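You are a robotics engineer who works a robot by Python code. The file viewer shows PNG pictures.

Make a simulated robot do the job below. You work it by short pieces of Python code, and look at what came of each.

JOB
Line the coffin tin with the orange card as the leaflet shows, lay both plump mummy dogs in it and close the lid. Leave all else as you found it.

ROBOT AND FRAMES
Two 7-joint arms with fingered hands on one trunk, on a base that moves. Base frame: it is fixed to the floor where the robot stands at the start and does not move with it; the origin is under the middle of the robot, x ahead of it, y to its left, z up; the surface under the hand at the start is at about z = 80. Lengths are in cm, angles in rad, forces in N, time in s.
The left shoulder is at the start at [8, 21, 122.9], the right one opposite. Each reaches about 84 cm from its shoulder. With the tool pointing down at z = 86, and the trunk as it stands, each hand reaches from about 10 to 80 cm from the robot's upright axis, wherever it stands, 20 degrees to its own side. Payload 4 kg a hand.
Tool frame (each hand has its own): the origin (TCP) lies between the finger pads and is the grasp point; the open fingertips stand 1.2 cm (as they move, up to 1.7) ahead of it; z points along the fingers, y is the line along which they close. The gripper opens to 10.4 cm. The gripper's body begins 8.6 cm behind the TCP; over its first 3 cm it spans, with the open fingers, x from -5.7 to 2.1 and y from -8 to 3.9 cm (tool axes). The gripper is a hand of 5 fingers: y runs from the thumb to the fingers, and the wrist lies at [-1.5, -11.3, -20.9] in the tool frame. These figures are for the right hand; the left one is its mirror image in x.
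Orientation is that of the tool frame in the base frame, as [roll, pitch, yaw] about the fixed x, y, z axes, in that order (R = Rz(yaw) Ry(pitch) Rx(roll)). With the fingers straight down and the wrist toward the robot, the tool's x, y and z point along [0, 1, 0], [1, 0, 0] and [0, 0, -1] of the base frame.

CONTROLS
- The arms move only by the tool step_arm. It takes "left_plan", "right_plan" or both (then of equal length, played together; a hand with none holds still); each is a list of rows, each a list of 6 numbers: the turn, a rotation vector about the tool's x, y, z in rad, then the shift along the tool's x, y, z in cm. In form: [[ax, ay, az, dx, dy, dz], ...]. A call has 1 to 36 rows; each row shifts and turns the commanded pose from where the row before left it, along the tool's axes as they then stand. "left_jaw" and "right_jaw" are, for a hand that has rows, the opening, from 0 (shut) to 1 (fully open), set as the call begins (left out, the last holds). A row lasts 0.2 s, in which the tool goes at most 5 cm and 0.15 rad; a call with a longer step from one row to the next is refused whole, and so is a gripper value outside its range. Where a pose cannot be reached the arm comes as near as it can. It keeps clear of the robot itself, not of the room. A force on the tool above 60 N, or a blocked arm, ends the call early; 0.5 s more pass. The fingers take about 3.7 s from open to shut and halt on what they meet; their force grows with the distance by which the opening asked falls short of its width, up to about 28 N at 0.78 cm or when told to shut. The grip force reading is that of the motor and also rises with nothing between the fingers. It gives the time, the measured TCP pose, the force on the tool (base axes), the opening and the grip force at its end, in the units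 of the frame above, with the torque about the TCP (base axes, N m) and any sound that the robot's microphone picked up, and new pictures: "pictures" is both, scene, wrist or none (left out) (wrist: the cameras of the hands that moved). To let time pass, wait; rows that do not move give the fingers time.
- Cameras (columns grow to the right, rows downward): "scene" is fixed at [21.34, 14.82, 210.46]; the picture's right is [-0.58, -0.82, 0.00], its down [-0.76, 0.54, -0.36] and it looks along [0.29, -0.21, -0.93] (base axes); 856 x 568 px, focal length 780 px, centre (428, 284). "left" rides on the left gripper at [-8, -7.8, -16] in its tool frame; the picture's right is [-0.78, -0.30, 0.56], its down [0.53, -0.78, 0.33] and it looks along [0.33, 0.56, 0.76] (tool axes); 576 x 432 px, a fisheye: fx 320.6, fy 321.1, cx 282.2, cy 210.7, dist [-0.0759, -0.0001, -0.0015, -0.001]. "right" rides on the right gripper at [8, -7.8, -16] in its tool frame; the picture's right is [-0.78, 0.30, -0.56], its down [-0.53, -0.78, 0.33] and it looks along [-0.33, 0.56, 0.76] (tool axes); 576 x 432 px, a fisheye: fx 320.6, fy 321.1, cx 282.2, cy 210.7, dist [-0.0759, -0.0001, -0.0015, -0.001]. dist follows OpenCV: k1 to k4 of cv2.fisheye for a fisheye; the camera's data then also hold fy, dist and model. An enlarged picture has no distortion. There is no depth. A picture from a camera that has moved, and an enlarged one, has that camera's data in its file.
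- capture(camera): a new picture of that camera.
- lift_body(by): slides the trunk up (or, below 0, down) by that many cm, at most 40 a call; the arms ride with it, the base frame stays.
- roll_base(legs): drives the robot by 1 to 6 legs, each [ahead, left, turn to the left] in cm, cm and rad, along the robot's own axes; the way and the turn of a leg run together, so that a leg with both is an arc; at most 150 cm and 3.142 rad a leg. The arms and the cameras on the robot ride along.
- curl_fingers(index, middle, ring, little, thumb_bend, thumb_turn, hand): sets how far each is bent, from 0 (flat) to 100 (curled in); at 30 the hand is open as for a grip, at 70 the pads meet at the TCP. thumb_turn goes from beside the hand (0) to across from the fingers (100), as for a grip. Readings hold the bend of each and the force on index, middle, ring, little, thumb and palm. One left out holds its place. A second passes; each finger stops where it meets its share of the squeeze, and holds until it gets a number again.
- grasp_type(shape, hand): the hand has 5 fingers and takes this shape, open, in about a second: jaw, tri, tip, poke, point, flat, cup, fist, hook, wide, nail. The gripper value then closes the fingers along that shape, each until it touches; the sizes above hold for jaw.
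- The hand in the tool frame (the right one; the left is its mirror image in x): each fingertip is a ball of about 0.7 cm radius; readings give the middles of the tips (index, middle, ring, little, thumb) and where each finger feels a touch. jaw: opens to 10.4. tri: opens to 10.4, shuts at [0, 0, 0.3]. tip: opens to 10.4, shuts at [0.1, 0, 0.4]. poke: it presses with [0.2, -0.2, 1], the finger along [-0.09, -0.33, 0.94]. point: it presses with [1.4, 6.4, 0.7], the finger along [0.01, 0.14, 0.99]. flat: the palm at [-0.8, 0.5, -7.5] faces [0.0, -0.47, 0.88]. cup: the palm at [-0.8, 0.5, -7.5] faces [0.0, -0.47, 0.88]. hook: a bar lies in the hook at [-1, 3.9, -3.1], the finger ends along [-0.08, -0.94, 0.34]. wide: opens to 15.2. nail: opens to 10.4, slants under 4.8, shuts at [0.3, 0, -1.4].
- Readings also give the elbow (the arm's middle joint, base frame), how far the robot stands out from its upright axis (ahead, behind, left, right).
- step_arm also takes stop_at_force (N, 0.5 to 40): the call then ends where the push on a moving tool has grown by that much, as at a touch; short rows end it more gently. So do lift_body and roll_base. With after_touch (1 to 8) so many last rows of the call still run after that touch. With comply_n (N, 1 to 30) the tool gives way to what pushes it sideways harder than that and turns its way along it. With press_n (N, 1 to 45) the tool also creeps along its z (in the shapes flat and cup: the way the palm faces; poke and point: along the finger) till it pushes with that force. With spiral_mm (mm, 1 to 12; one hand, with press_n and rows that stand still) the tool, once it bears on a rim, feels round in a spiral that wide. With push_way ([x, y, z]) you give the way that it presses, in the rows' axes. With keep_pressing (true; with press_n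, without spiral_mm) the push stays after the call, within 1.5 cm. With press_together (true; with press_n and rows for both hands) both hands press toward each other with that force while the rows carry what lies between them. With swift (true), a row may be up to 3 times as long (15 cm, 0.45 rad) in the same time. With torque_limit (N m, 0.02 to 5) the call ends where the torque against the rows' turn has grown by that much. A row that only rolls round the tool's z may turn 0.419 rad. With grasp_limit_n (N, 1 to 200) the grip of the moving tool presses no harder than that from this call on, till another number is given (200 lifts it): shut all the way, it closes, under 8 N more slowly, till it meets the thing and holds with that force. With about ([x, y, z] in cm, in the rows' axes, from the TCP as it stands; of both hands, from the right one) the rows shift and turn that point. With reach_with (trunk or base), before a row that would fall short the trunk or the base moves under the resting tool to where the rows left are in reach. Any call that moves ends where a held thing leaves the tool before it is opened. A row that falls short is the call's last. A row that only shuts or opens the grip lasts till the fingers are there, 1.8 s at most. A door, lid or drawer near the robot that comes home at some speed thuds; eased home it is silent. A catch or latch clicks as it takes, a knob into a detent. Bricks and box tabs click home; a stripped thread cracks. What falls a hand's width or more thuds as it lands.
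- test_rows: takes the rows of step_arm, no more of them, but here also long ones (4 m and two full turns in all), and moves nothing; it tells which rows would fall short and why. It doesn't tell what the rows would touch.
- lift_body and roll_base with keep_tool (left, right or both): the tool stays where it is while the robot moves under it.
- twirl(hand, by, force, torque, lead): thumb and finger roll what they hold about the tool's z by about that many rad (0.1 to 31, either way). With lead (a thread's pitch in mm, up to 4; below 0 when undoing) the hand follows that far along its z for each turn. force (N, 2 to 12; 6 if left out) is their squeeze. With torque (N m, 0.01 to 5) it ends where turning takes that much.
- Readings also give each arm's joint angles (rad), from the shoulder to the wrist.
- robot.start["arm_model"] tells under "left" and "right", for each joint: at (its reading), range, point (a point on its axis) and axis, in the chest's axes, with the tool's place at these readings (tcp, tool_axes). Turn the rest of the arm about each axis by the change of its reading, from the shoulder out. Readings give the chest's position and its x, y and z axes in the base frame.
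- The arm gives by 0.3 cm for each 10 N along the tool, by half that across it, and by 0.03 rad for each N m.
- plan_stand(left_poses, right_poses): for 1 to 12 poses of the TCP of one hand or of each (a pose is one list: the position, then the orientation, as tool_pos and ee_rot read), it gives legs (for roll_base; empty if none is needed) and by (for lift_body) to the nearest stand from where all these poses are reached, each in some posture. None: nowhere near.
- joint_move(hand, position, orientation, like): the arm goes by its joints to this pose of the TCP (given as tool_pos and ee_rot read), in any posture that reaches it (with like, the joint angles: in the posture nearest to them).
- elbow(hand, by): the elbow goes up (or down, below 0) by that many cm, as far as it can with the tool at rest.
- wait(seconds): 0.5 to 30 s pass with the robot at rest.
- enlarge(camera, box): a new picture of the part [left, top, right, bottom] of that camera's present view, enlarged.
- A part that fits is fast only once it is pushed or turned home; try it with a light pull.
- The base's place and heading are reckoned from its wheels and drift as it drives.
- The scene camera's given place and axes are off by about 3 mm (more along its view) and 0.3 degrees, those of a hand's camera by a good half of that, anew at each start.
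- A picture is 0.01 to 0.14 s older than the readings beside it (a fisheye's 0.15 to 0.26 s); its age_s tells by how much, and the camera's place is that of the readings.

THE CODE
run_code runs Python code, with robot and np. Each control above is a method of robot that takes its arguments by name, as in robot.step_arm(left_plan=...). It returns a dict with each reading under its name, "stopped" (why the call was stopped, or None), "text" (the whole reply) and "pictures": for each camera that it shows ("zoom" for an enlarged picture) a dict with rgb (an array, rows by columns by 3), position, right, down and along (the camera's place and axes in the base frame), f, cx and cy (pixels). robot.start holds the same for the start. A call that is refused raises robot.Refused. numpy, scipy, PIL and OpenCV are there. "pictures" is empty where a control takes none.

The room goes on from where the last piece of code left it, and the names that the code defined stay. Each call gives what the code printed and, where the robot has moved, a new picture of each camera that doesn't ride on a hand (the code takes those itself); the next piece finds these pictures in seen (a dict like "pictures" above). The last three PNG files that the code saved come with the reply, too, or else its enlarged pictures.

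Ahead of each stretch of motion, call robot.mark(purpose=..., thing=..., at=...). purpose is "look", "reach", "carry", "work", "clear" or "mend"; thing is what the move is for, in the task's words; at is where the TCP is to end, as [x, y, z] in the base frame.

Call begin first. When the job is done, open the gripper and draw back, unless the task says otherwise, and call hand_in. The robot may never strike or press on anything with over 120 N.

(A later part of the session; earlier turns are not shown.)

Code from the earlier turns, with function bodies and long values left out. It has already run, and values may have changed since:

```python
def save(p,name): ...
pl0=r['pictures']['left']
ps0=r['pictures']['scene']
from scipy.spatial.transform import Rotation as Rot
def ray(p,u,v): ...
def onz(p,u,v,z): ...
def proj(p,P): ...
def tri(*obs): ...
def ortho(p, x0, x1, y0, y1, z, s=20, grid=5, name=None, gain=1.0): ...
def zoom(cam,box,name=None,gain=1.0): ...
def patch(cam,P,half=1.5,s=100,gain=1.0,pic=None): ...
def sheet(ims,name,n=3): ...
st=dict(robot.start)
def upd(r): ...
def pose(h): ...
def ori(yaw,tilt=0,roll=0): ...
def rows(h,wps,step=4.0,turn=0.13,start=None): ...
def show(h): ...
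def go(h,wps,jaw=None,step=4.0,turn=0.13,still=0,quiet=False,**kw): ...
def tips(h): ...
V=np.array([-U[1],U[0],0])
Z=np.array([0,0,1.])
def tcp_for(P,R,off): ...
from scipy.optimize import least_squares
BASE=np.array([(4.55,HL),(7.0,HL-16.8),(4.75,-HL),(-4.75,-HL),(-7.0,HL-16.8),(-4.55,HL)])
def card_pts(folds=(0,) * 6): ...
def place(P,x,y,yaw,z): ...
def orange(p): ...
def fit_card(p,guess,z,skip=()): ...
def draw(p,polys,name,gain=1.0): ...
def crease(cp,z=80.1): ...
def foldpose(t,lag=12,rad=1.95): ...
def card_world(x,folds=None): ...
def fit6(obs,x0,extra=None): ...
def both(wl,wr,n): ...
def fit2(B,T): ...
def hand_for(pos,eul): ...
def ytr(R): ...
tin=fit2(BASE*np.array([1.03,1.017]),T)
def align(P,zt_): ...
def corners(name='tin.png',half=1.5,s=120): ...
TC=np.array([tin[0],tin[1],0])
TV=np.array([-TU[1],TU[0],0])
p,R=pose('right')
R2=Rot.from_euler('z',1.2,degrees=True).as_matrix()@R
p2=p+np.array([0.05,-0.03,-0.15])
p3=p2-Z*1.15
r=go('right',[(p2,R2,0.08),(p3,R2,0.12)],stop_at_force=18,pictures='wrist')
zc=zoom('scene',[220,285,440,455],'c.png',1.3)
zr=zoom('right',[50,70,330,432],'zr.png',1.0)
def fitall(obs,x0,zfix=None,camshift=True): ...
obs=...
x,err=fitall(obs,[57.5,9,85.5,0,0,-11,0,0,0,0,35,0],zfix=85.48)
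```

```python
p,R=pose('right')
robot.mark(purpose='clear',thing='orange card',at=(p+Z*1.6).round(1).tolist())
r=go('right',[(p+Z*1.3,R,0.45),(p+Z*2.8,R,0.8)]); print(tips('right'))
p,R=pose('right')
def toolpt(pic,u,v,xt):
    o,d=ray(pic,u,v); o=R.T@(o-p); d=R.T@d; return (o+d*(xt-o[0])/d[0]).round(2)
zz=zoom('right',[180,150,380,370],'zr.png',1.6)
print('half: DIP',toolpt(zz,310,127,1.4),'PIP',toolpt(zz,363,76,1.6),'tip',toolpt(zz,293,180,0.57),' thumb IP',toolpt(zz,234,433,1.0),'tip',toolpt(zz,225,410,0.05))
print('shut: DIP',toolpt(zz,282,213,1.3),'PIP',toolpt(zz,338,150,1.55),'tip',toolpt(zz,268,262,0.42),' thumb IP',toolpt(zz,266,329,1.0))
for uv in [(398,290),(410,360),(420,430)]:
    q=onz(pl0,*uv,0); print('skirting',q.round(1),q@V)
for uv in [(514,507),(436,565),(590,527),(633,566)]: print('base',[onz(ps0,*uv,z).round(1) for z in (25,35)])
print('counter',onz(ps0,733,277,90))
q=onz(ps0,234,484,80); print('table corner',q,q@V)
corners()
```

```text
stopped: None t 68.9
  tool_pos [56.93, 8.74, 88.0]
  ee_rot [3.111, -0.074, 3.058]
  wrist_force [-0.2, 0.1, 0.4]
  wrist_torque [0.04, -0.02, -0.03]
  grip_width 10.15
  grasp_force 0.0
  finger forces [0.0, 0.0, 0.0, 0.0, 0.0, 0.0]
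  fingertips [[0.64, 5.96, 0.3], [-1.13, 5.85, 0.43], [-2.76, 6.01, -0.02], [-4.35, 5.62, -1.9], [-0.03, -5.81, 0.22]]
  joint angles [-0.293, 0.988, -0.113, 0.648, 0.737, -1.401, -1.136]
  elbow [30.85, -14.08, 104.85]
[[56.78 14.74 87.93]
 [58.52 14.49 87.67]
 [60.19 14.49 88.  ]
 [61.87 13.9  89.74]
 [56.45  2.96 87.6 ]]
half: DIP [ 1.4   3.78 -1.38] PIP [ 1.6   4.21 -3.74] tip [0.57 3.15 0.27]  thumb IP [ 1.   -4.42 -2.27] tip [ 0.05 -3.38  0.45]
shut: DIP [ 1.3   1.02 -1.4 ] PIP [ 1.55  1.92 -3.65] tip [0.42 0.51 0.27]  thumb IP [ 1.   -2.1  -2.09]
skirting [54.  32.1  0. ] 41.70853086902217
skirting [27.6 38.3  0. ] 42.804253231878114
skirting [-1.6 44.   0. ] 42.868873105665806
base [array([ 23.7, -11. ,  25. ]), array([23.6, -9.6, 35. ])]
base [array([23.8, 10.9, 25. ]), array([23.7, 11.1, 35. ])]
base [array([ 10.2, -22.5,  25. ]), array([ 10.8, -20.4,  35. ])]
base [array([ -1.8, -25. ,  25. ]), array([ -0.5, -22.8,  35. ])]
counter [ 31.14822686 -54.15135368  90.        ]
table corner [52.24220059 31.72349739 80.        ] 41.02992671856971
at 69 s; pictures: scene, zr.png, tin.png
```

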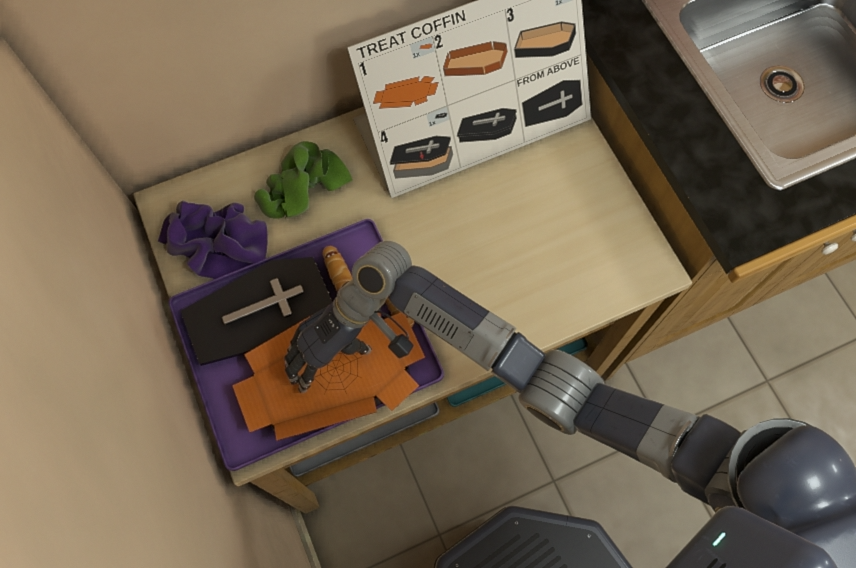

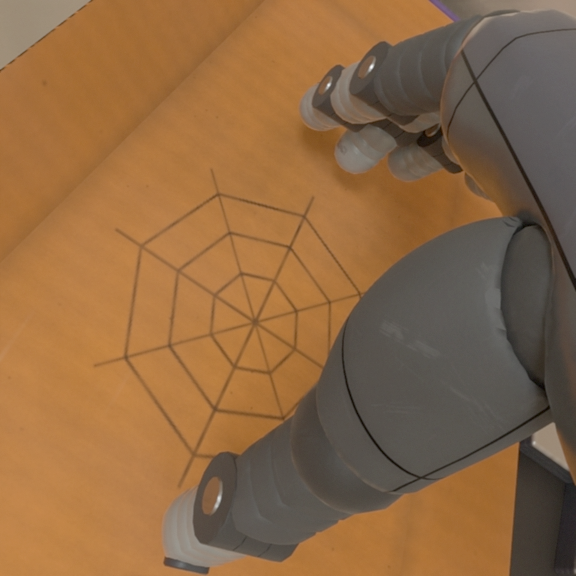

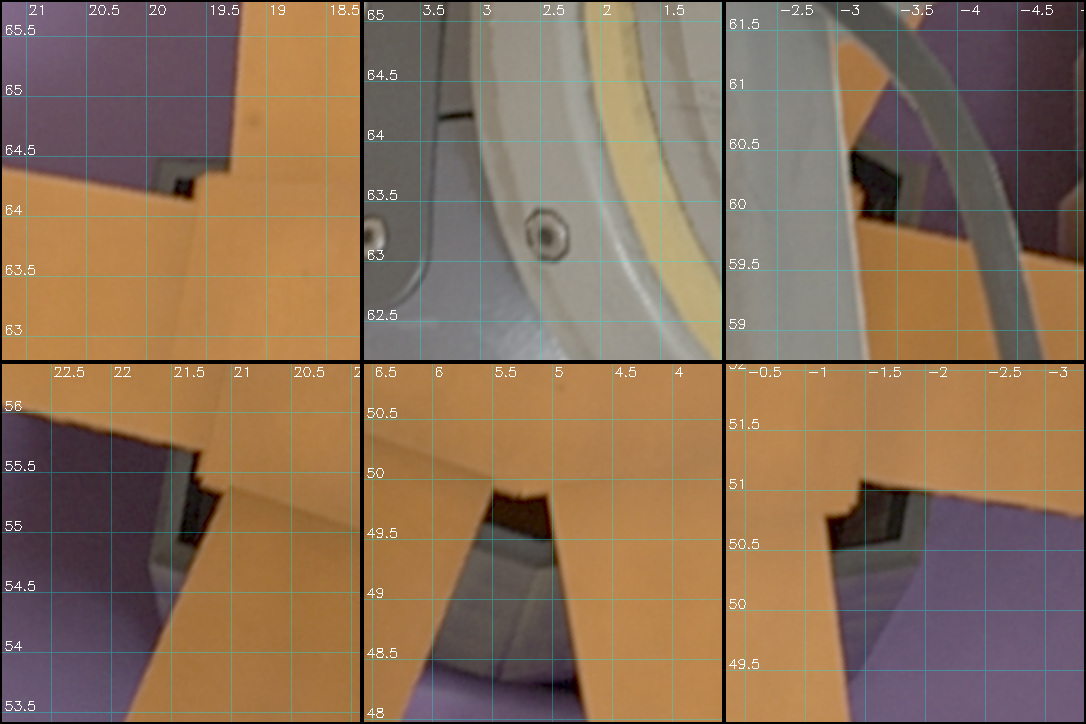

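```python
print('open: DIP',toolpt(zz,326,85,1.4),'PIP',toolpt(zz,368,66,1.6),' thumb IP',toolpt(zz,212,496,1.0))
p,R=pose('right')
robot.mark(purpose='reach',thing='orange card',at=p.round(1).tolist())
r=upd(robot.roll_base(legs=[[10.5,-0.5,0]],keep_tool='right')); show('right'); print(st['robot x, y, heading'],st['chest position'],st['left_tool_pos']); print(tips('right'))
zc=zoom('scene',[220,285,440,455],'c.png',1.3)
zr=zoom('right',[50,70,330,432],'zr.png',1.0)
```

```text
open: DIP [ 1.4   5.33 -1.39] PIP [ 1.6   4.51 -3.82]  thumb IP [ 1.   -5.64 -2.27]
stopped: None t 71.8
  tool_pos [56.73, 8.67, 88.03]
  ee_rot [3.11, -0.074, 3.06]
  wrist_force [0.0, -0.4, 0.1]
  wrist_torque [-0.02, -0.01, 0.0]
  grip_width 10.1
  grasp_force 0.0
  finger forces [0.0, 0.0, 0.1, 0.0, 0.0, 0.0]
  fingertips [[0.64, 5.96, 0.3], [-1.05, 5.98, 0.37], [-2.76, 6.01, -0.02], [-4.35, 5.62, -1.9], [-0.03, -5.81, 0.22]]
  joint angles [-0.326, 0.637, -0.147, 1.244, 0.689, -1.538, -0.906]
  elbow [34.0, -16.49, 97.7]
[10.09, -0.27, -0.003] [10.41, -0.36, 122.96] [31.1, 25.57, 75.99]
[[56.57 14.67 87.97]
 [58.25 14.55 87.77]
 [59.98 14.43 88.04]
 [61.66 13.84 89.78]
 [56.26  2.89 87.63]]
at 72 s; pictures: scene, c.png, zr.png
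```

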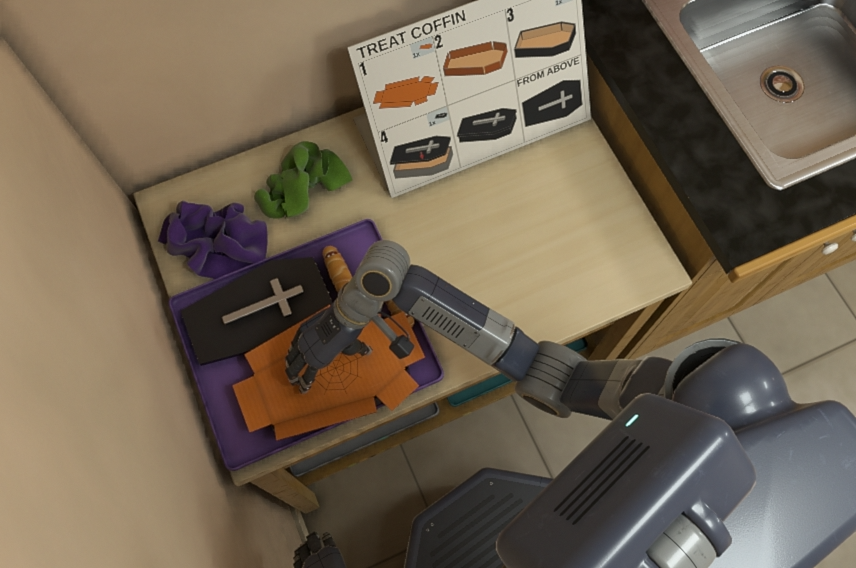

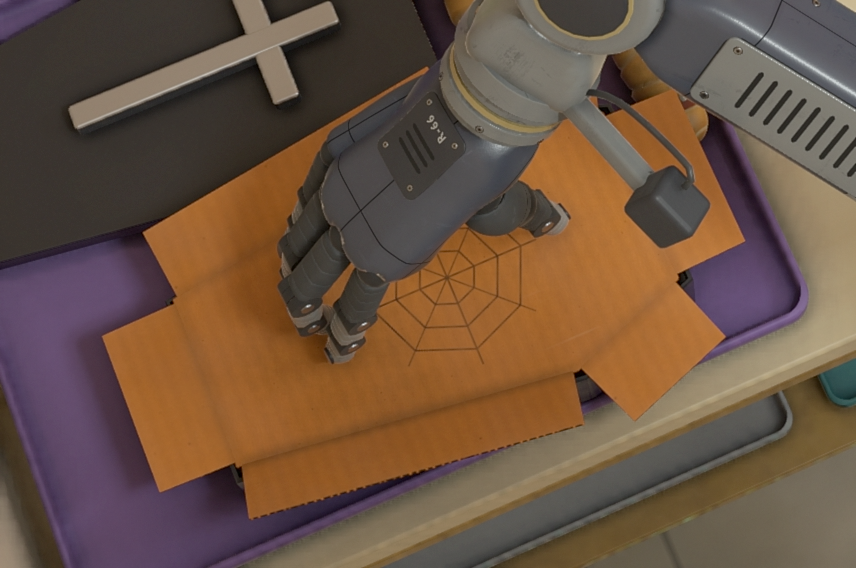

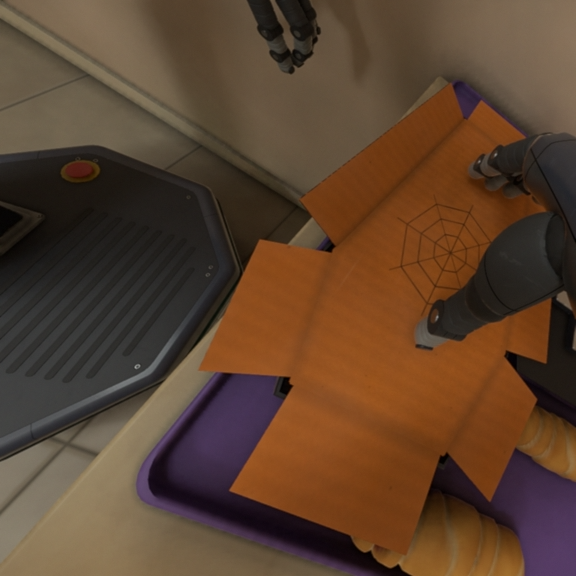

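```python
ZC=85.48
for nm,a,b in [('web',(447,277),(449,251)),('13',(745,240),(229,490)),('17',(725,336),(198,371)),('18',(635,420),(259,239)),('27',(160,492),(482,100))]:
    print(nm,onz(zc,*a,ZC).round(2),onz(zr,*b,ZC).round(2))
print('thumb tip seen',onz(zc,556,220,87.63).round(2),'index',onz(zc,338,350,87.97).round(2))
obs=[(zc,{0:(174,297),2:(143,232),3:(427,66),12:(672,91),13:(745,240),15:(678,277),17:(725,336),18:(635,420),20:(579,370),22:(583,424),23:(249,518),25:(237,463),27:(160,492),28:(102,336)})]
x,err=fitall(obs,[57.5,9,85.5,0,0,-11,0,0,0,0,35,0],zfix=ZC); print(x.round(2),err)
cp=np.array([x[0],x[1],x[5]])
```

```text
web [57.48  7.91 85.48] [57.12  8.49 85.48]
13 [50.53 -5.19 85.48] [50.24 -4.86 85.48]
17 [47.13 -1.59 85.48] [46.81 -1.29 85.48]
18 [46.24  4.35 85.48] [45.85  4.79 85.48]
27 [56.5  24.88 85.48] [56.36 25.74 85.48]
thumb tip seen [56.19  2.12 87.63] index [56.75 14.26 87.97]
[ 5.782e+01  8.980e+00  8.547e+01 -4.000e-02  1.100e-01 -1.085e+01
 -5.440e+00  0.000e+00 -1.133e+01 -1.752e+01  3.313e+01 -4.780e+00
  0.000e+00  0.000e+00  0.000e+00] 0.20540175976673858
at 72 s; pictures: none, as the robot has not moved
```

```python
OFF=np.array([-0.2,0.5,0])
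def flapframe(cp,i,frac):
    P=place(np.c_[BASE,np.zeros(6)],*cp,ZC)+OFF; a,b=P[i],P[(i+1)%6]; t=(b-a)/np.linalg.norm(b-a); o=np.array([-t[1],t[0],0])
    if o@((a+b)/2-P.mean(0))<0: o=-o
    return a+(b-a)*frac,o
def fpose(fr,si,g,lift,outer='thumb',hi=0.7,dyaw=0,roll=0):
    # inner tip at (si,hi); outer tip g away, raised by the angle lift
    O,o=fr; f=-o if outer=='thumb' else o
    R=ori(np.degrees(np.arctan2(f[1],f[0]))+dyaw,(-lift if outer=='thumb' else lift)+np.degrees(0.15/g),roll)
    inner=np.array([0,g/2-0.05,0.42]) if outer=='thumb' else np.array([0,-g/2-0.05,0.27])
    return O+si*o+hi*Z-R@inner,R
def jw(g): return float(np.clip((g-1.45)/10.4,0,1))
def sh(fr): t=tips('right'); return np.c_[(t-fr[0])@fr[1],t[:,2]-ZC].round(2).tolist()
fr=flapframe(cp,2,0.66); print(fr)
wpA=[fpose(fr,-2.2,8.3,-16,hi=4.2),fpose(fr,-2.4,8.3,-21,hi=1.5),fpose(fr,-3.7,8.3,-21,hi=1.05)]
wpB=[fpose(fr,-3.75,7.6,-21),fpose(fr,-4.1,7.6,6),fpose(fr,-4.3,3.6,27)]
print(robot.test_rows(right_plan=rows('right',wpA+wpB))['text'])
robot.mark(purpose='reach',thing='orange card',at=wpA[-1][0].round(1).tolist())
r=go('right',[wpA[0]+(2.0,),wpA[1]+(1.2,),wpA[2]+(0.5,)],jaw=jw(8.3),turn=0.07); print(sh(fr))
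zr=zoom('right',[120,150,400,432],'zr.png',1.2)
zc=zoom('scene',[300,290,470,420],'c.png',1.3)
```

```text
(array([53.94713548, -1.62650708, 85.48      ]), array([-0.18826672, -0.98211794,  0.        ]))
every row is in reach
right fingertips at the last pose, as now bent (base frame): [[54.9, 6.4, 84.6], [56.5, 6.1, 84.5], [58.3, 6.0, 84.8], [59.8, 6.2, 86.7], [53.5, -4.2, 89.6]]
stopped: None t 74.7
  tool_pos [54.01, -2.05, 85.45]
  ee_rot [2.759, -0.006, 2.954]
  wrist_force [0.1, 0.7, 0.8]
  wrist_torque [0.0, 0.0, 0.02]
  grip_width 6.82
  grasp_force 0.2
  finger forces [0.1, 0.0, 0.0, 0.0, 0.0, 0.0]
  fingertips [[0.7, 4.1, 0.37], [-1.03, 4.21, 0.4], [-2.59, 4.15, 0.0], [-4.22, 4.05, -1.18], [-0.04, -4.17, 0.31]]
  joint angles [-0.066, 0.22, 0.037, 1.538, 0.986, -1.489, -1.295]
  elbow [22.9, -21.28, 93.16]
[[-3.53, 1.16], [-3.65, 1.16], [-3.45, 1.5], [-2.92, 2.55], [4.15, -1.87]]
at 75 s; pictures: scene, zr.png, c.png
```

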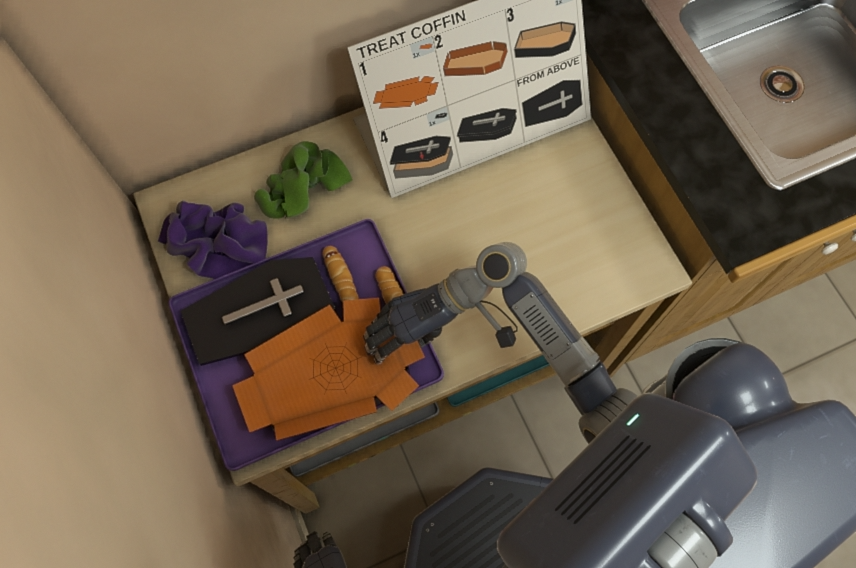

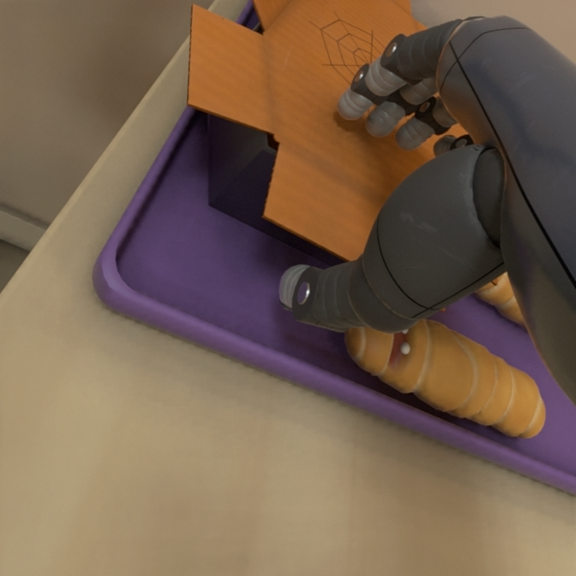

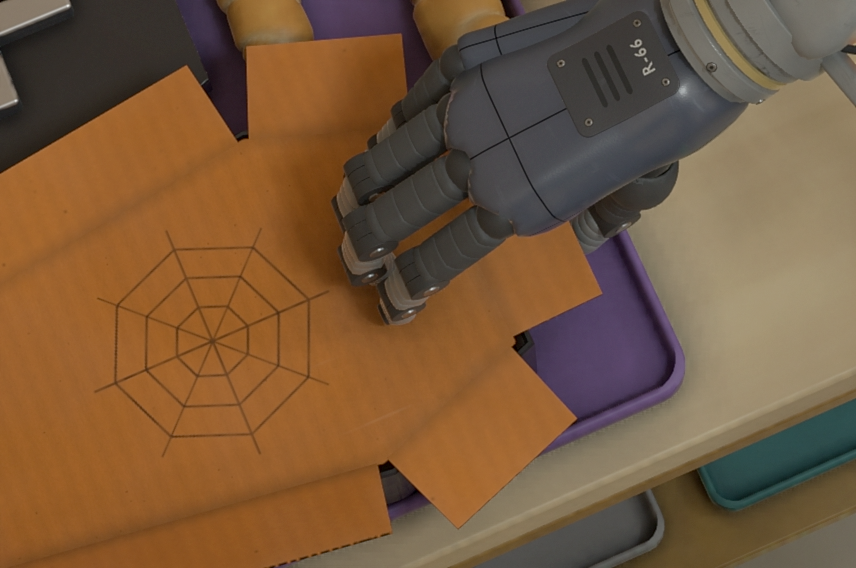

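```python
wp=[fpose(fr,-3.95,7.5,-21)]
rw=rows('right',wp,step=0.3)+[[0.]*6]*2
wp2=[fpose(fr,-3.95-0.45*k/7,7.5,-21+27*k/7) for k in range(1,8)]
rw+=rows('right',wp2,start=wp[-1])
robot.mark(purpose='work',thing='orange card',at=wp2[-1][0].round(1).tolist())
r=upd(robot.step_arm(right_plan=rw,right_jaw=jw(7.5),press_n=4,push_way=[0,-0.13,0.99])); show('right'); print(sh(fr))
zr=zoom('right',[120,150,400,432],'zr.png',1.2)
zc=zoom('scene',[220,285,440,455],'c.png',1.3)
```

```text
stopped: None t 77.6
  tool_pos [54.19, -0.72, 86.66]
  ee_rot [-3.078, 0.011, 2.953]
  wrist_force [-0.2, 0.4, 9.0]
  wrist_torque [0.36, -0.13, -0.01]
  grip_width 6.02
  grasp_force 0.1
  finger forces [2.1, 7.0, 0.1, 0.0, 0.7, 0.1]
  fingertips [[0.59, 3.62, 0.4], [-1.11, 3.72, 0.31], [-2.71, 3.81, -0.02], [-4.24, 3.66, -1.11], [0.0, -3.99, 0.27]]
  joint angles [-0.197, 0.408, -0.131, 1.576, 0.548, -1.641, -0.923]
  elbow [28.33, -19.73, 94.88]
  right_touch: [[1.04, 3.87, 1.14], [-0.86, 3.58, 1.2], -, -, [0.04, -3.33, -0.31]]
[[-4.52, 0.54], [-4.63, 0.65], [-4.74, 0.99], [-4.66, 2.1], [3.06, 1.16]]
at 78 s; pictures: scene, zr.png, c.png
```

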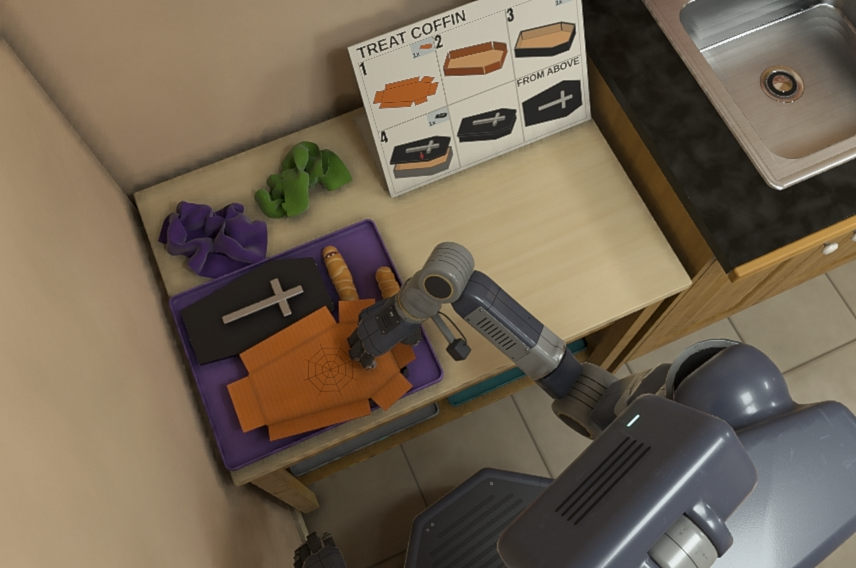

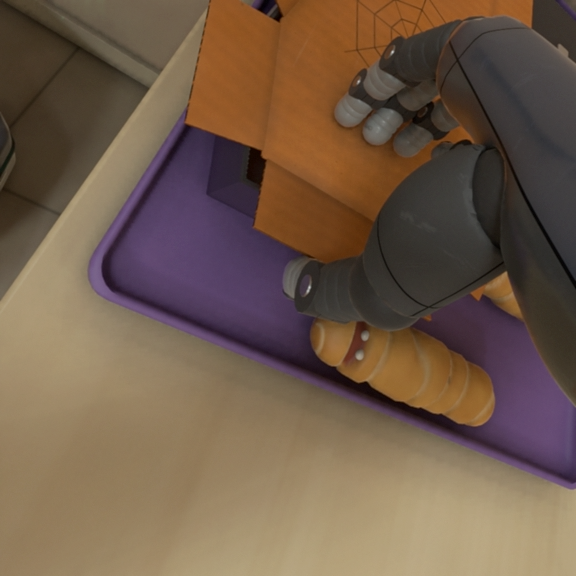

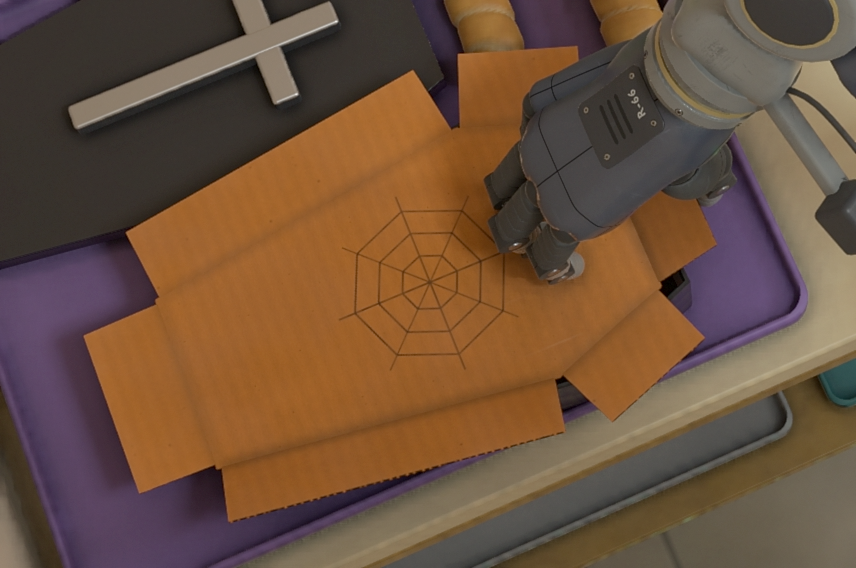

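```python
def cardfit(zc,d,folds,guess):
    x,err=fitall([(zc,d)],[guess[0],guess[1],ZC,0,0,guess[2]]+list(folds),zfix=ZC); print('card',np.round(x[[0,1,5]],2).tolist(),'folds',np.round(x[6:12]).tolist(),round(err,2)); return x[[0,1,5]]
cp=cardfit(zc,{0:(157,300),2:(126,233),3:(413,70),5:(456,128),15:(661,287),20:(559,377),25:(219,467),27:(139,492),28:(83,337),13:(717,244)},[0,0,35,0,34,0],cp)
fr=flapframe(cp,2,0.66); print(sh(fr))
p,R=pose('right'); s0=np.mean([t[0] for t in sh(fr)[:2]])
d0=p-fpose(fr,s0,7.5,5)[0]; print(d0)
gs=np.linspace(7.5,3.3,9)[1:]; ls=[11,16,19.5,22,24.5,27,30,33]
wp=[]
for k in range(8):
    q,Q=fpose(fr,s0-0.25*(ls[k]-5)/28,gs[k],ls[k]); wp.append((q+d0+Z*0.05,Q))
rw=rows('right',wp)
t=robot.test_rows(right_plan=rw)['text']; print(t)
if t.startswith('every'):
    robot.mark(purpose='work',thing='orange card',at=wp[-1][0].round(1).tolist())
    r=upd(robot.step_arm(right_plan=rw+[[0.]*6]*2,right_jaw=jw(3.3),press_n=3,push_way=[0,0.3,0.95])); show('right'); print(sh(fr))
    zr=zoom('right',[120,150,400,432],'zr.png',1.2)
    zc=zoom('scene',[220,285,440,455],'c.png',1.3)
```

```text
card [58.0, 9.82, -11.76] folds [-1.0, -0.0, 37.0, 0.0, 34.0, 0.0] 0.17
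[[-3.63, 0.54], [-3.77, 0.65], [-3.91, 0.99], [-3.84, 2.1], [3.95, 1.16]]
[ 0.23829927 -0.03100236 -0.18774842]
every row is in reach
right fingertips at the last pose, as now bent (base frame): [[54.6, 5.0, 84.5], [56.3, 4.7, 84.5], [57.9, 4.6, 84.7], [59.4, 4.7, 85.8], [53.9, -1.4, 88.5]]
stopped: None t 80.1
  tool_pos [54.6, 1.96, 86.65]
  ee_rot [-2.586, -0.003, 2.931]
  wrist_force [0.2, 0.8, 2.3]
  wrist_torque [0.03, -0.05, 0.01]
  grip_width 0.61
  grasp_force 1.2
  finger forces [0.3, 1.6, 0.0, 0.0, 0.8, 0.1]
  fingertips [[0.68, 0.57, 0.46], [-1.16, 0.35, 0.38], [-2.73, 0.11, 0.02], [-4.3, 0.29, -1.18], [-0.01, -1.57, 0.19]]
  joint angles [-0.389, 0.707, -0.305, 1.223, 0.271, -1.827, -0.649]
  elbow [35.31, -15.06, 98.83]
  left_mean force: [0.13, 0.03, 0.16]
  right_mean force: [0.54, 0.02, 2.78]
  right_touch: [-, [-1.21, 2.33, 0.08], -, -, [-0.03, -1.52, -1.85]]
[[-3.01, 0.48], [-2.85, 0.66], [-2.83, 1.09], [-3.61, 2.01], [-1.33, 1.84]]
at 80 s; pictures: scene, zr.png, c.png
```

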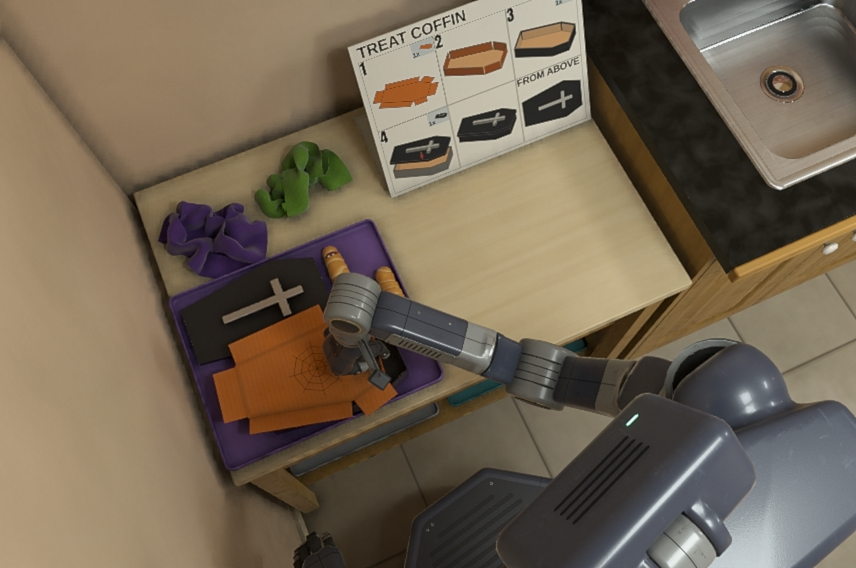

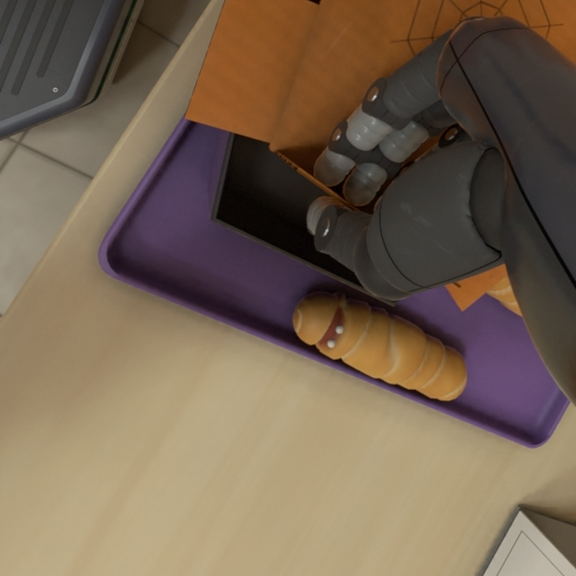

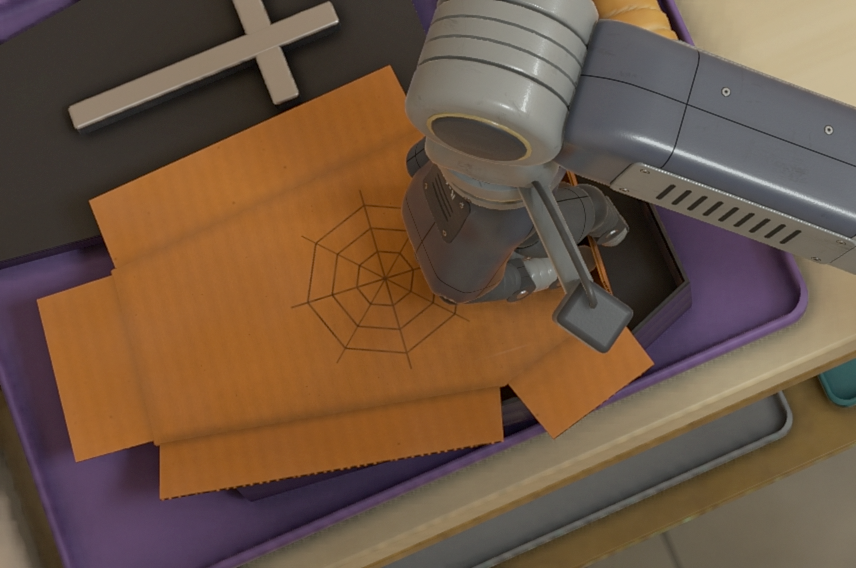

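```python
cp=cardfit(zc,{0:(113,270),2:(89,201),3:(390,65),20:(505,385),25:(157,444),27:(77,461),28:(37,300),17:(654,364),18:(552,437)},[0,0,95,0,34,0],cp)
p,R=pose('right')
R2=R@Rot.from_euler('x',5,degrees=True).as_matrix(); print(ytr(R2))
robot.mark(purpose='work',thing='orange card',at=(p+Z*0.35).round(1).tolist())
r=go('right',[(p+Z*0.35,R2,0.12)],jaw=0,grasp_limit_n=10,still=4)
zr=zoom('right',[120,150,400,432],'zr.png',1.2)
zc=zoom('scene',[200,285,420,455],'c.png',1.3)
```

```text
card [59.56, 11.49, -17.17] folds [-1.0, -0.0, 95.0, 11.0, 34.0, -0.0] 0.22
[ 77.9 -36.8   0.2]
stopped: None t 81.7
  tool_pos [54.65, 1.94, 86.85]
  ee_rot [-2.507, -0.01, 2.931]
  wrist_force [0.1, 0.1, -1.1]
  wrist_torque [0.05, 0.01, 0.03]
  grip_width 0.01
  grasp_force 10.5
  finger forces [4.3, 3.8, 0.3, 0.0, 7.4, 0.1]
  fingertips [[0.48, 0.16, 0.44], [-1.11, 0.13, 0.42], [-2.67, -0.09, 0.02], [-4.17, 0.2, -1.24], [0.09, -1.14, 0.21]]
  joint angles [-0.415, 0.757, -0.326, 1.148, 0.246, -1.868, -0.63]
  elbow [36.25, -14.33, 99.58]
  left_mean force: [-0.38, 0.08, -0.13]
  right_mean force: [-0.27, 0.09, 0.19]
  right_touch: [[0.61, -0.18, 0.52], [-1.01, -0.41, 0.5], [-2.69, -0.72, 0.01], -, [-0.02, -0.59, 0.06]]
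at 82 s; pictures: scene, zr.png, c.png
```

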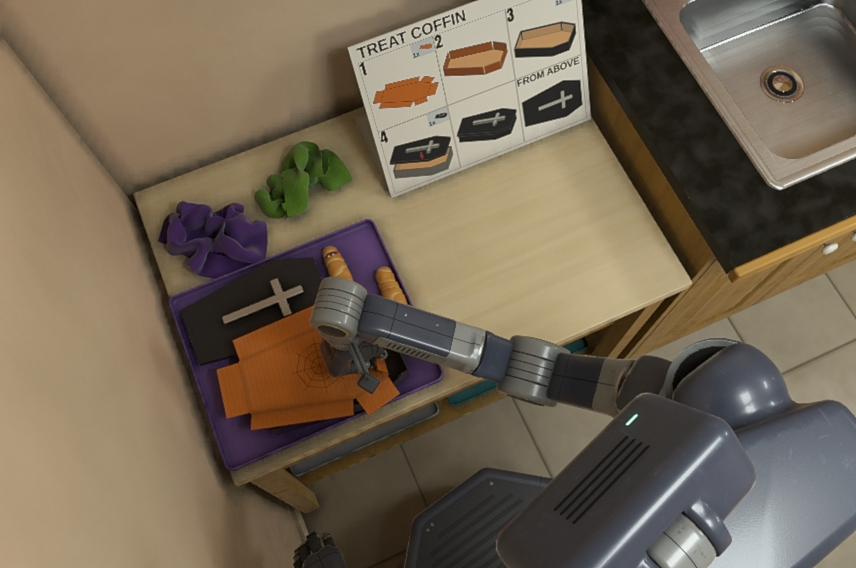

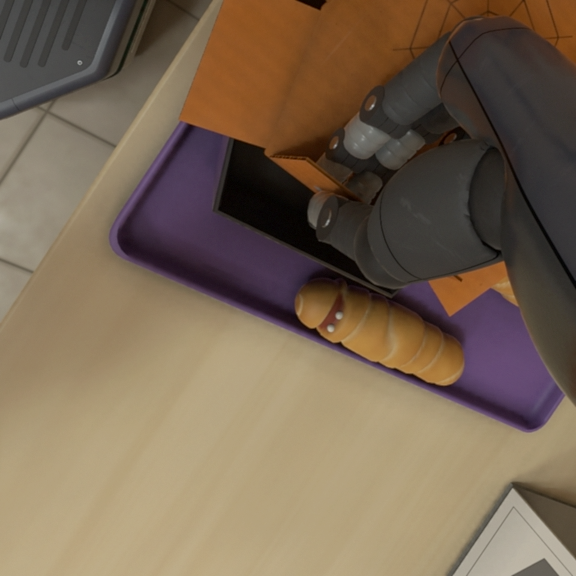

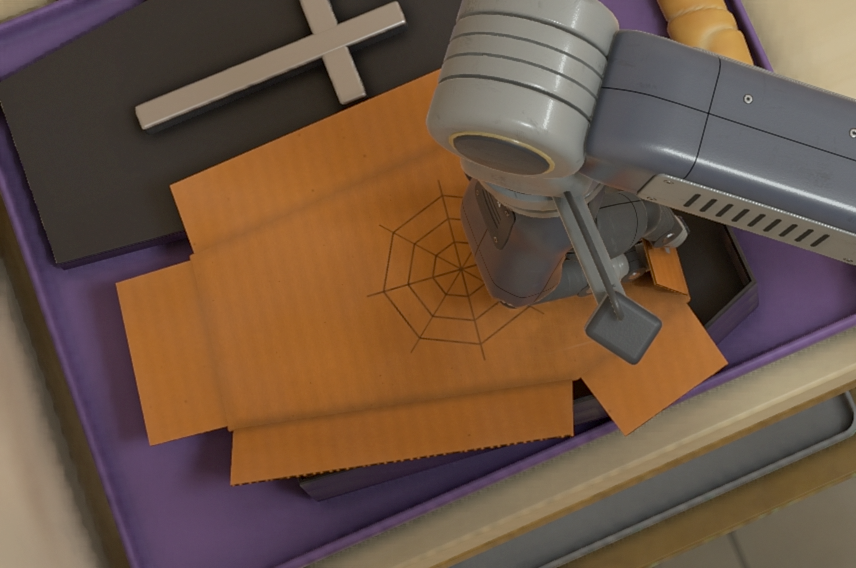

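```python
cp=cardfit(zc,{0:(192,256),2:(170,185),20:(577,378),25:(229,428),27:(149,445),28:(116,283),17:(727,363),18:(625,435),15:(690,298),13:(657,287)},[0,0,115,0,34,0],cp)
def movecard(cp,goal):
    p,R=pose('right'); Rz=Rot.from_euler('z',goal[2]-cp[2],degrees=True).as_matrix()
    return np.array([goal[0],goal[1],0])+OFF+Rz@(p-OFF-np.array([cp[0],cp[1],0])),Rz@R
goal=np.array([*(TC-TV*0.7)[:2],tin[2]])
tp,tR=movecard(cp,goal); print(tp,ytr(tR))
rw=rows('right',[(tp,tR)],step=0.6)
t=robot.test_rows(right_plan=rw)['text']; print(t)
if t.startswith('every'):
    robot.mark(purpose='carry',thing='orange card',at=tp.round(1).tolist())
    r=upd(robot.step_arm(right_plan=rw)); show('right')
    zr=zoom('right',[120,150,400,432],'zr.png',1.2)
    zc=zoom('scene',[220,285,440,455],'c.png',1.3)
```

```text
card [59.7, 10.85, -18.79] folds [-1.0, -0.0, 113.0, 8.0, 34.0, -3.0] 0.24
[53.7778884  -1.27635277 86.85      ] [ 86.5 -36.4   0.6]
every row is in reach
right fingertips at the last pose, as now bent (base frame): [[53.2, -1.3, 86.5], [54.8, -1.5, 86.5], [56.4, -1.5, 87.0], [58.0, -0.6, 87.7], [53.6, -2.3, 87.4]]
stopped: None t 83.4
  tool_pos [53.8, -1.33, 87.04]
  ee_rot [-2.503, -0.012, 3.081]
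  wrist_force [-0.4, 1.4, 0.6]
  wrist_torque [0.07, 0.0, 0.0]
  grip_width 0.01
  grasp_force 9.9
  finger forces [4.9, 3.3, 0.2, 0.0, 7.3, 0.0]
  fingertips [[0.48, 0.16, 0.44], [-1.11, 0.13, 0.42], [-2.67, -0.09, 0.02], [-4.17, 0.2, -1.24], [0.09, -1.14, 0.21]]
  joint angles [-0.337, 0.681, -0.361, 1.283, 0.253, -1.923, -0.798]
  elbow [34.92, -16.29, 98.53]
  right_touch: [[0.65, -0.15, 0.55], [-1.03, -0.41, 0.55], -, -, [-0.05, -0.51, 0.24]]
at 83 s; pictures: scene, zr.png, c.png
```

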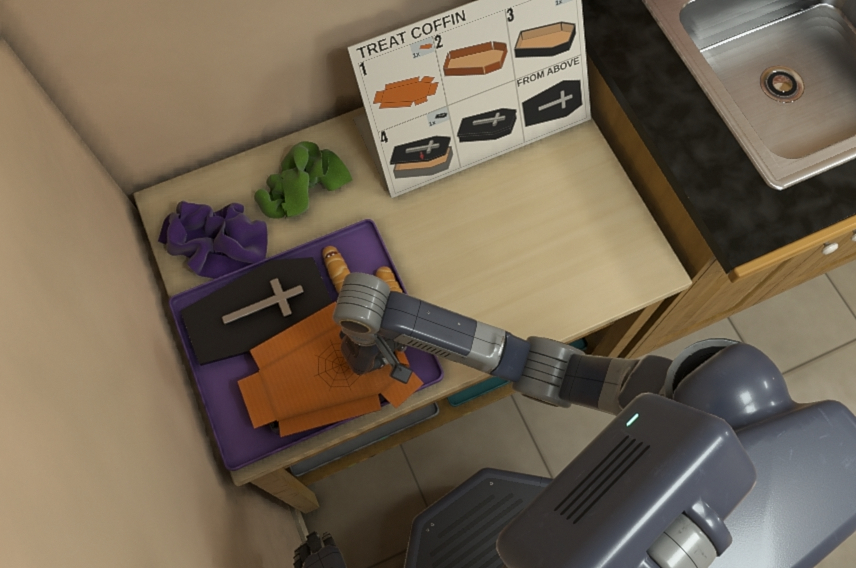

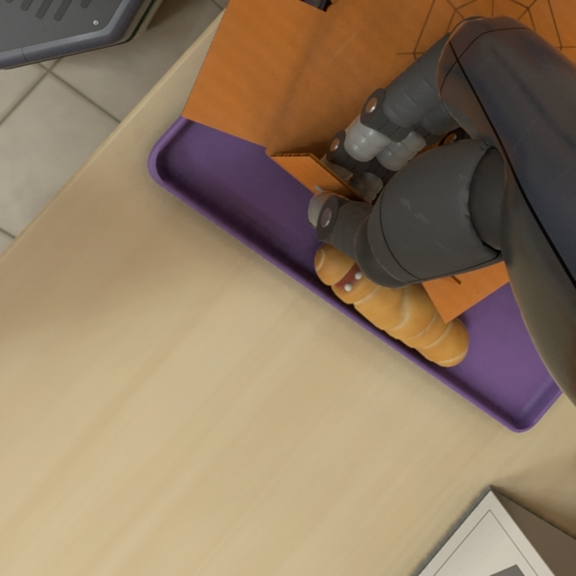

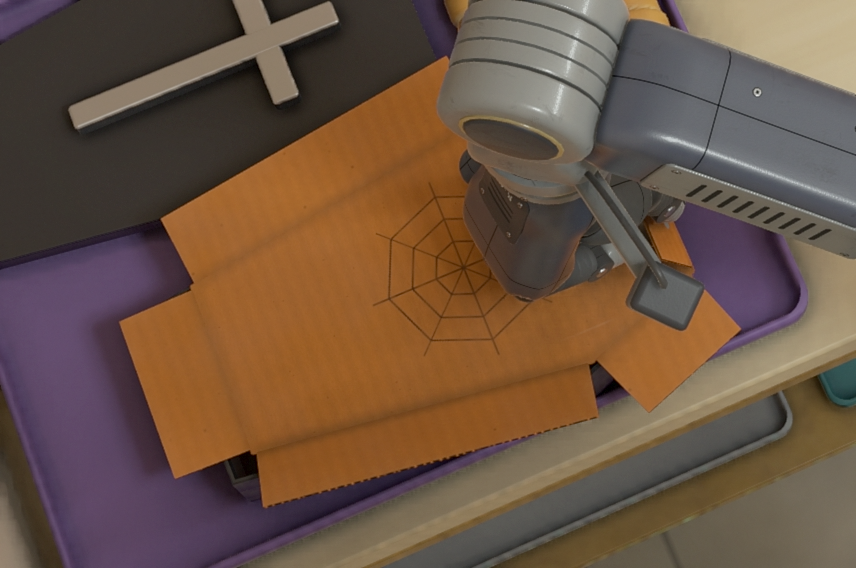

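```python
p,R=pose('right')
p1=p-R[:,1]*1.7; p2=p1+Z*1.5+TV*3.0
robot.mark(purpose='clear',thing='orange card',at=p2.round(1).tolist())
r=go('right',[(p1,R,0.29),(p2,ori(84,-30),1.2)],jaw=jw(5.2))
zr=zoom('right',[120,150,400,432],'zr.png',1.2)
zc=zoom('scene',[220,285,440,455],'c.png',1.3)
```

```text
stopped: None t 85.5
  tool_pos [54.22, 0.28, 89.4]
  ee_rot [-2.614, 0.008, 3.042]
  wrist_force [-0.4, 0.8, 0.1]
  wrist_torque [0.02, 0.0, -0.01]
  grip_width 3.97
  grasp_force 0.0
  finger forces [0.0, 0.0, 0.0, 0.0, 0.1, 0.0]
  fingertips [[0.6, 2.63, 0.47], [-1.16, 2.63, 0.39], [-2.68, 2.65, -0.03], [-4.14, 2.77, -1.13], [0.12, -2.75, 0.39]]
  joint angles [-0.344, 0.702, -0.312, 1.342, 0.304, -1.922, -0.757]
  elbow [35.09, -16.2, 98.72]
at 85 s; pictures: scene, zr.png, c.png
```

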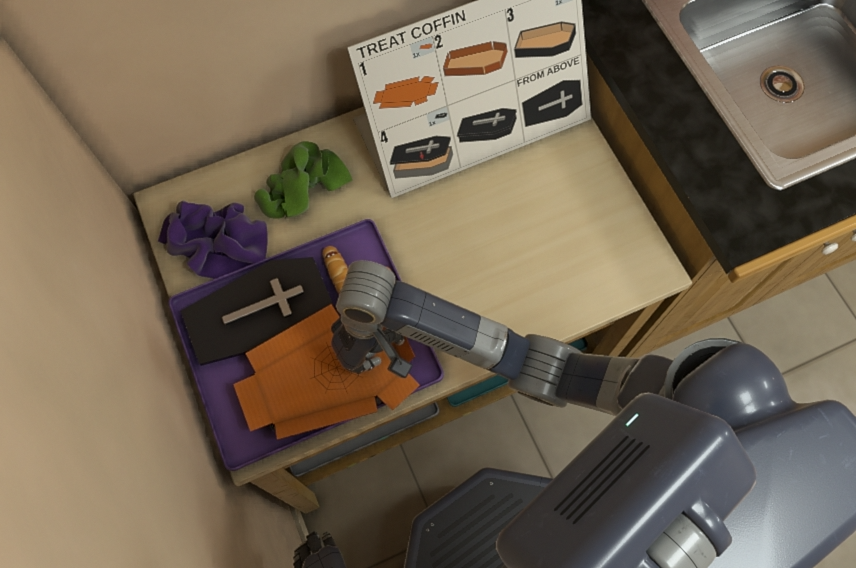

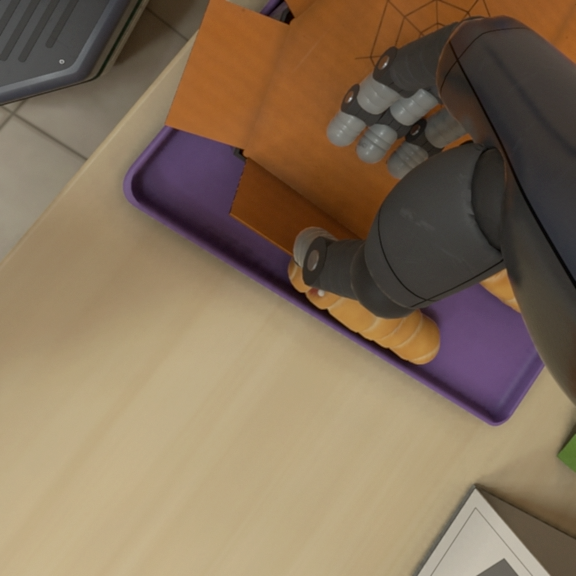

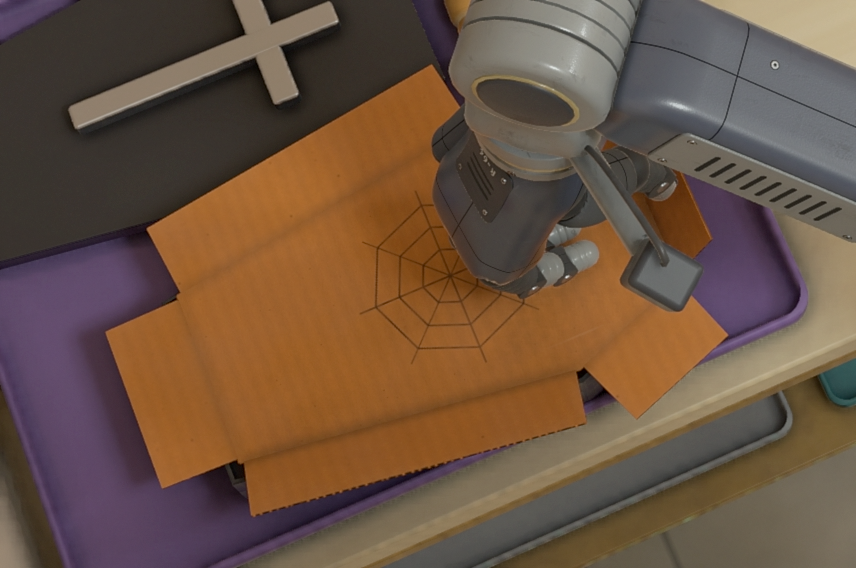

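```python
cp=cardfit(zc,{0:(178,294),2:(147,229),3:(431,65),20:(581,369),22:(585,424),23:(251,516),25:(240,461),27:(162,488),28:(106,331),17:(727,335),18:(637,418),13:(711,239)},[0,0,60,0,34,0],cp)
x,err=fitall([(zc,{0:(178,294),2:(147,229),3:(431,65),20:(581,369),22:(585,424),23:(251,516),25:(240,461),27:(162,488),28:(106,331),17:(727,335),18:(637,418),13:(711,239)}),(zr,{13:(229,214),15:(245,153),17:(165,125),20:(292,21)})],[*cp[:2],ZC,0,0,cp[2],0,0,60,0,34,0],zfix=ZC); print(x.round(1).tolist(),err)
fr=flapframe(cp,5,0.42); print(fr, (fr[0]+fr[1]*9)@V)
wp=[fpose(fr,-2,5.2,-28,'fingers',hi=4.5),fpose(fr,0.8,5.2,-28,'fingers',hi=3.5),fpose(fr,0.5,5.2,-28,'fingers',hi=1.1),fpose(fr,-1.4,5.2,-28,'fingers',hi=1.1),fpose(fr,0.3,1.5,-15,'fingers',hi=2),fpose(fr,-2,1.5,55,'fingers',hi=1)]
print(robot.test_rows(right_plan=rows('right',wp,step=6,turn=0.3))['text'])
```

```text
card [57.78, 8.81, -11.4] folds [-6.0, 0.0, 63.0, 3.0, 33.0, -5.0] 0.26
[57.8, 8.8, 85.5, -0.2, 0.1, -11.4, -6.3, -0.0, 61.6, -1.1, 32.5, -5.5, -0.0, -0.9, -0.1] 0.22446385315767614
(array([59.15925689, 20.82796594, 85.48      ]), array([0.19757957, 0.98028685, 0.        ])) 40.63861201927544
right hand would fall short: row 5, 6, 7 (row 5: joint 4 at its end (1 is at the shoulder); short by 3.1 cm and 0.0 rad; another posture of the arm reaches the last pose; with reach_with the robot looks for a place from which the rows are in reach)
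right fingertips at the last pose, as now bent (base frame): [[58.5, 20.8, 89.5], [60.2, 20.5, 89.5], [61.7, 19.8, 89.7], [63.0, 18.6, 90.4], [58.5, 18.1, 84.9]]
at 85 s; pictures: scene
```

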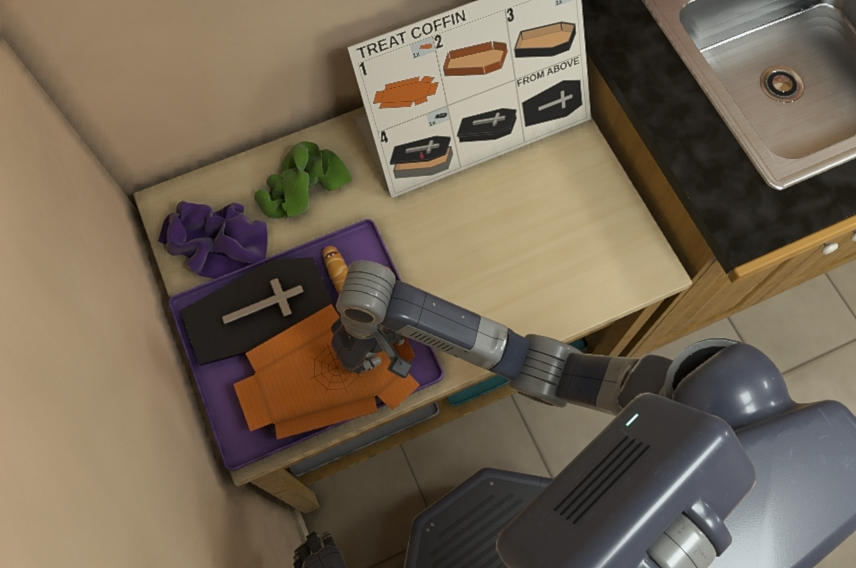

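```python
fr=flapframe(cp,0,0.5); print(fr)
wpA=[(np.array([58,4,92.5]),ori(48,-25)),fpose(fr,0.4,5.2,-29,'fingers',hi=5.0),fpose(fr,0.8,5.2,-31,'fingers',hi=3.4),fpose(fr,0.5,5.2,-31,'fingers',hi=1.6),fpose(fr,-1.1,5.2,-31,'fingers',hi=1.05)]
wpB=[fpose(fr,-0.5,3.6,8,'fingers',hi=0.85),fpose(fr,-1.3,1.4,40,'fingers',hi=1)]
t=robot.test_rows(right_plan=rows('right',wpA+wpB,turn=0.2))['text']; print(t)
if t.startswith('every'):
    robot.mark(purpose='reach',thing='orange card',at=wpA[-1][0].round(1).tolist())
    r=go('right',[wpA[0],wpA[1],wpA[2]+(0.9,),wpA[3]+(0.7,),wpA[4]+(0.5,)]); print(sh(fr))
    zr=zoom('right',[130,80,400,370],'zr.png',1.2)
    zc=zoom('scene',[220,285,440,455],'c.png',1.3)
```

```text
(array([63.87439393, 11.30869645, 85.48      ]), array([ 0.99853827, -0.05404935,  0.        ]))
every row is in reach
right fingertips at the last pose, as now bent (base frame): [[65.0, 11.9, 88.8], [64.9, 10.2, 88.8], [64.5, 8.6, 89.1], [63.7, 7.2, 90.1], [61.2, 11.6, 85.1]]
stopped: None t 90.0
  tool_pos [65.15, 11.29, 85.53]
  ee_rot [-2.627, -0.002, 1.515]
  wrist_force [-0.8, 0.7, 1.1]
  wrist_torque [-0.03, 0.02, 0.0]
  grip_width 3.9
  grasp_force 0.1
  finger forces [0.1, 0.1, 0.0, 0.0, 0.1, 0.1]
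  fingertips [[0.6, 2.63, 0.47], [-1.16, 2.63, 0.39], [-2.68, 2.65, -0.03], [-4.14, 2.77, -1.13], [0.12, -2.75, 0.39]]
  joint angles [-0.569, 1.131, -0.072, 0.408, -0.016, -1.431, 0.661]
  elbow [40.64, -7.59, 108.12]
[[3.34, -1.65], [3.37, -1.59], [3.59, -1.23], [4.23, -0.34], [-1.32, 1.06]]
at 90 s; pictures: scene, zr.png, c.png
```

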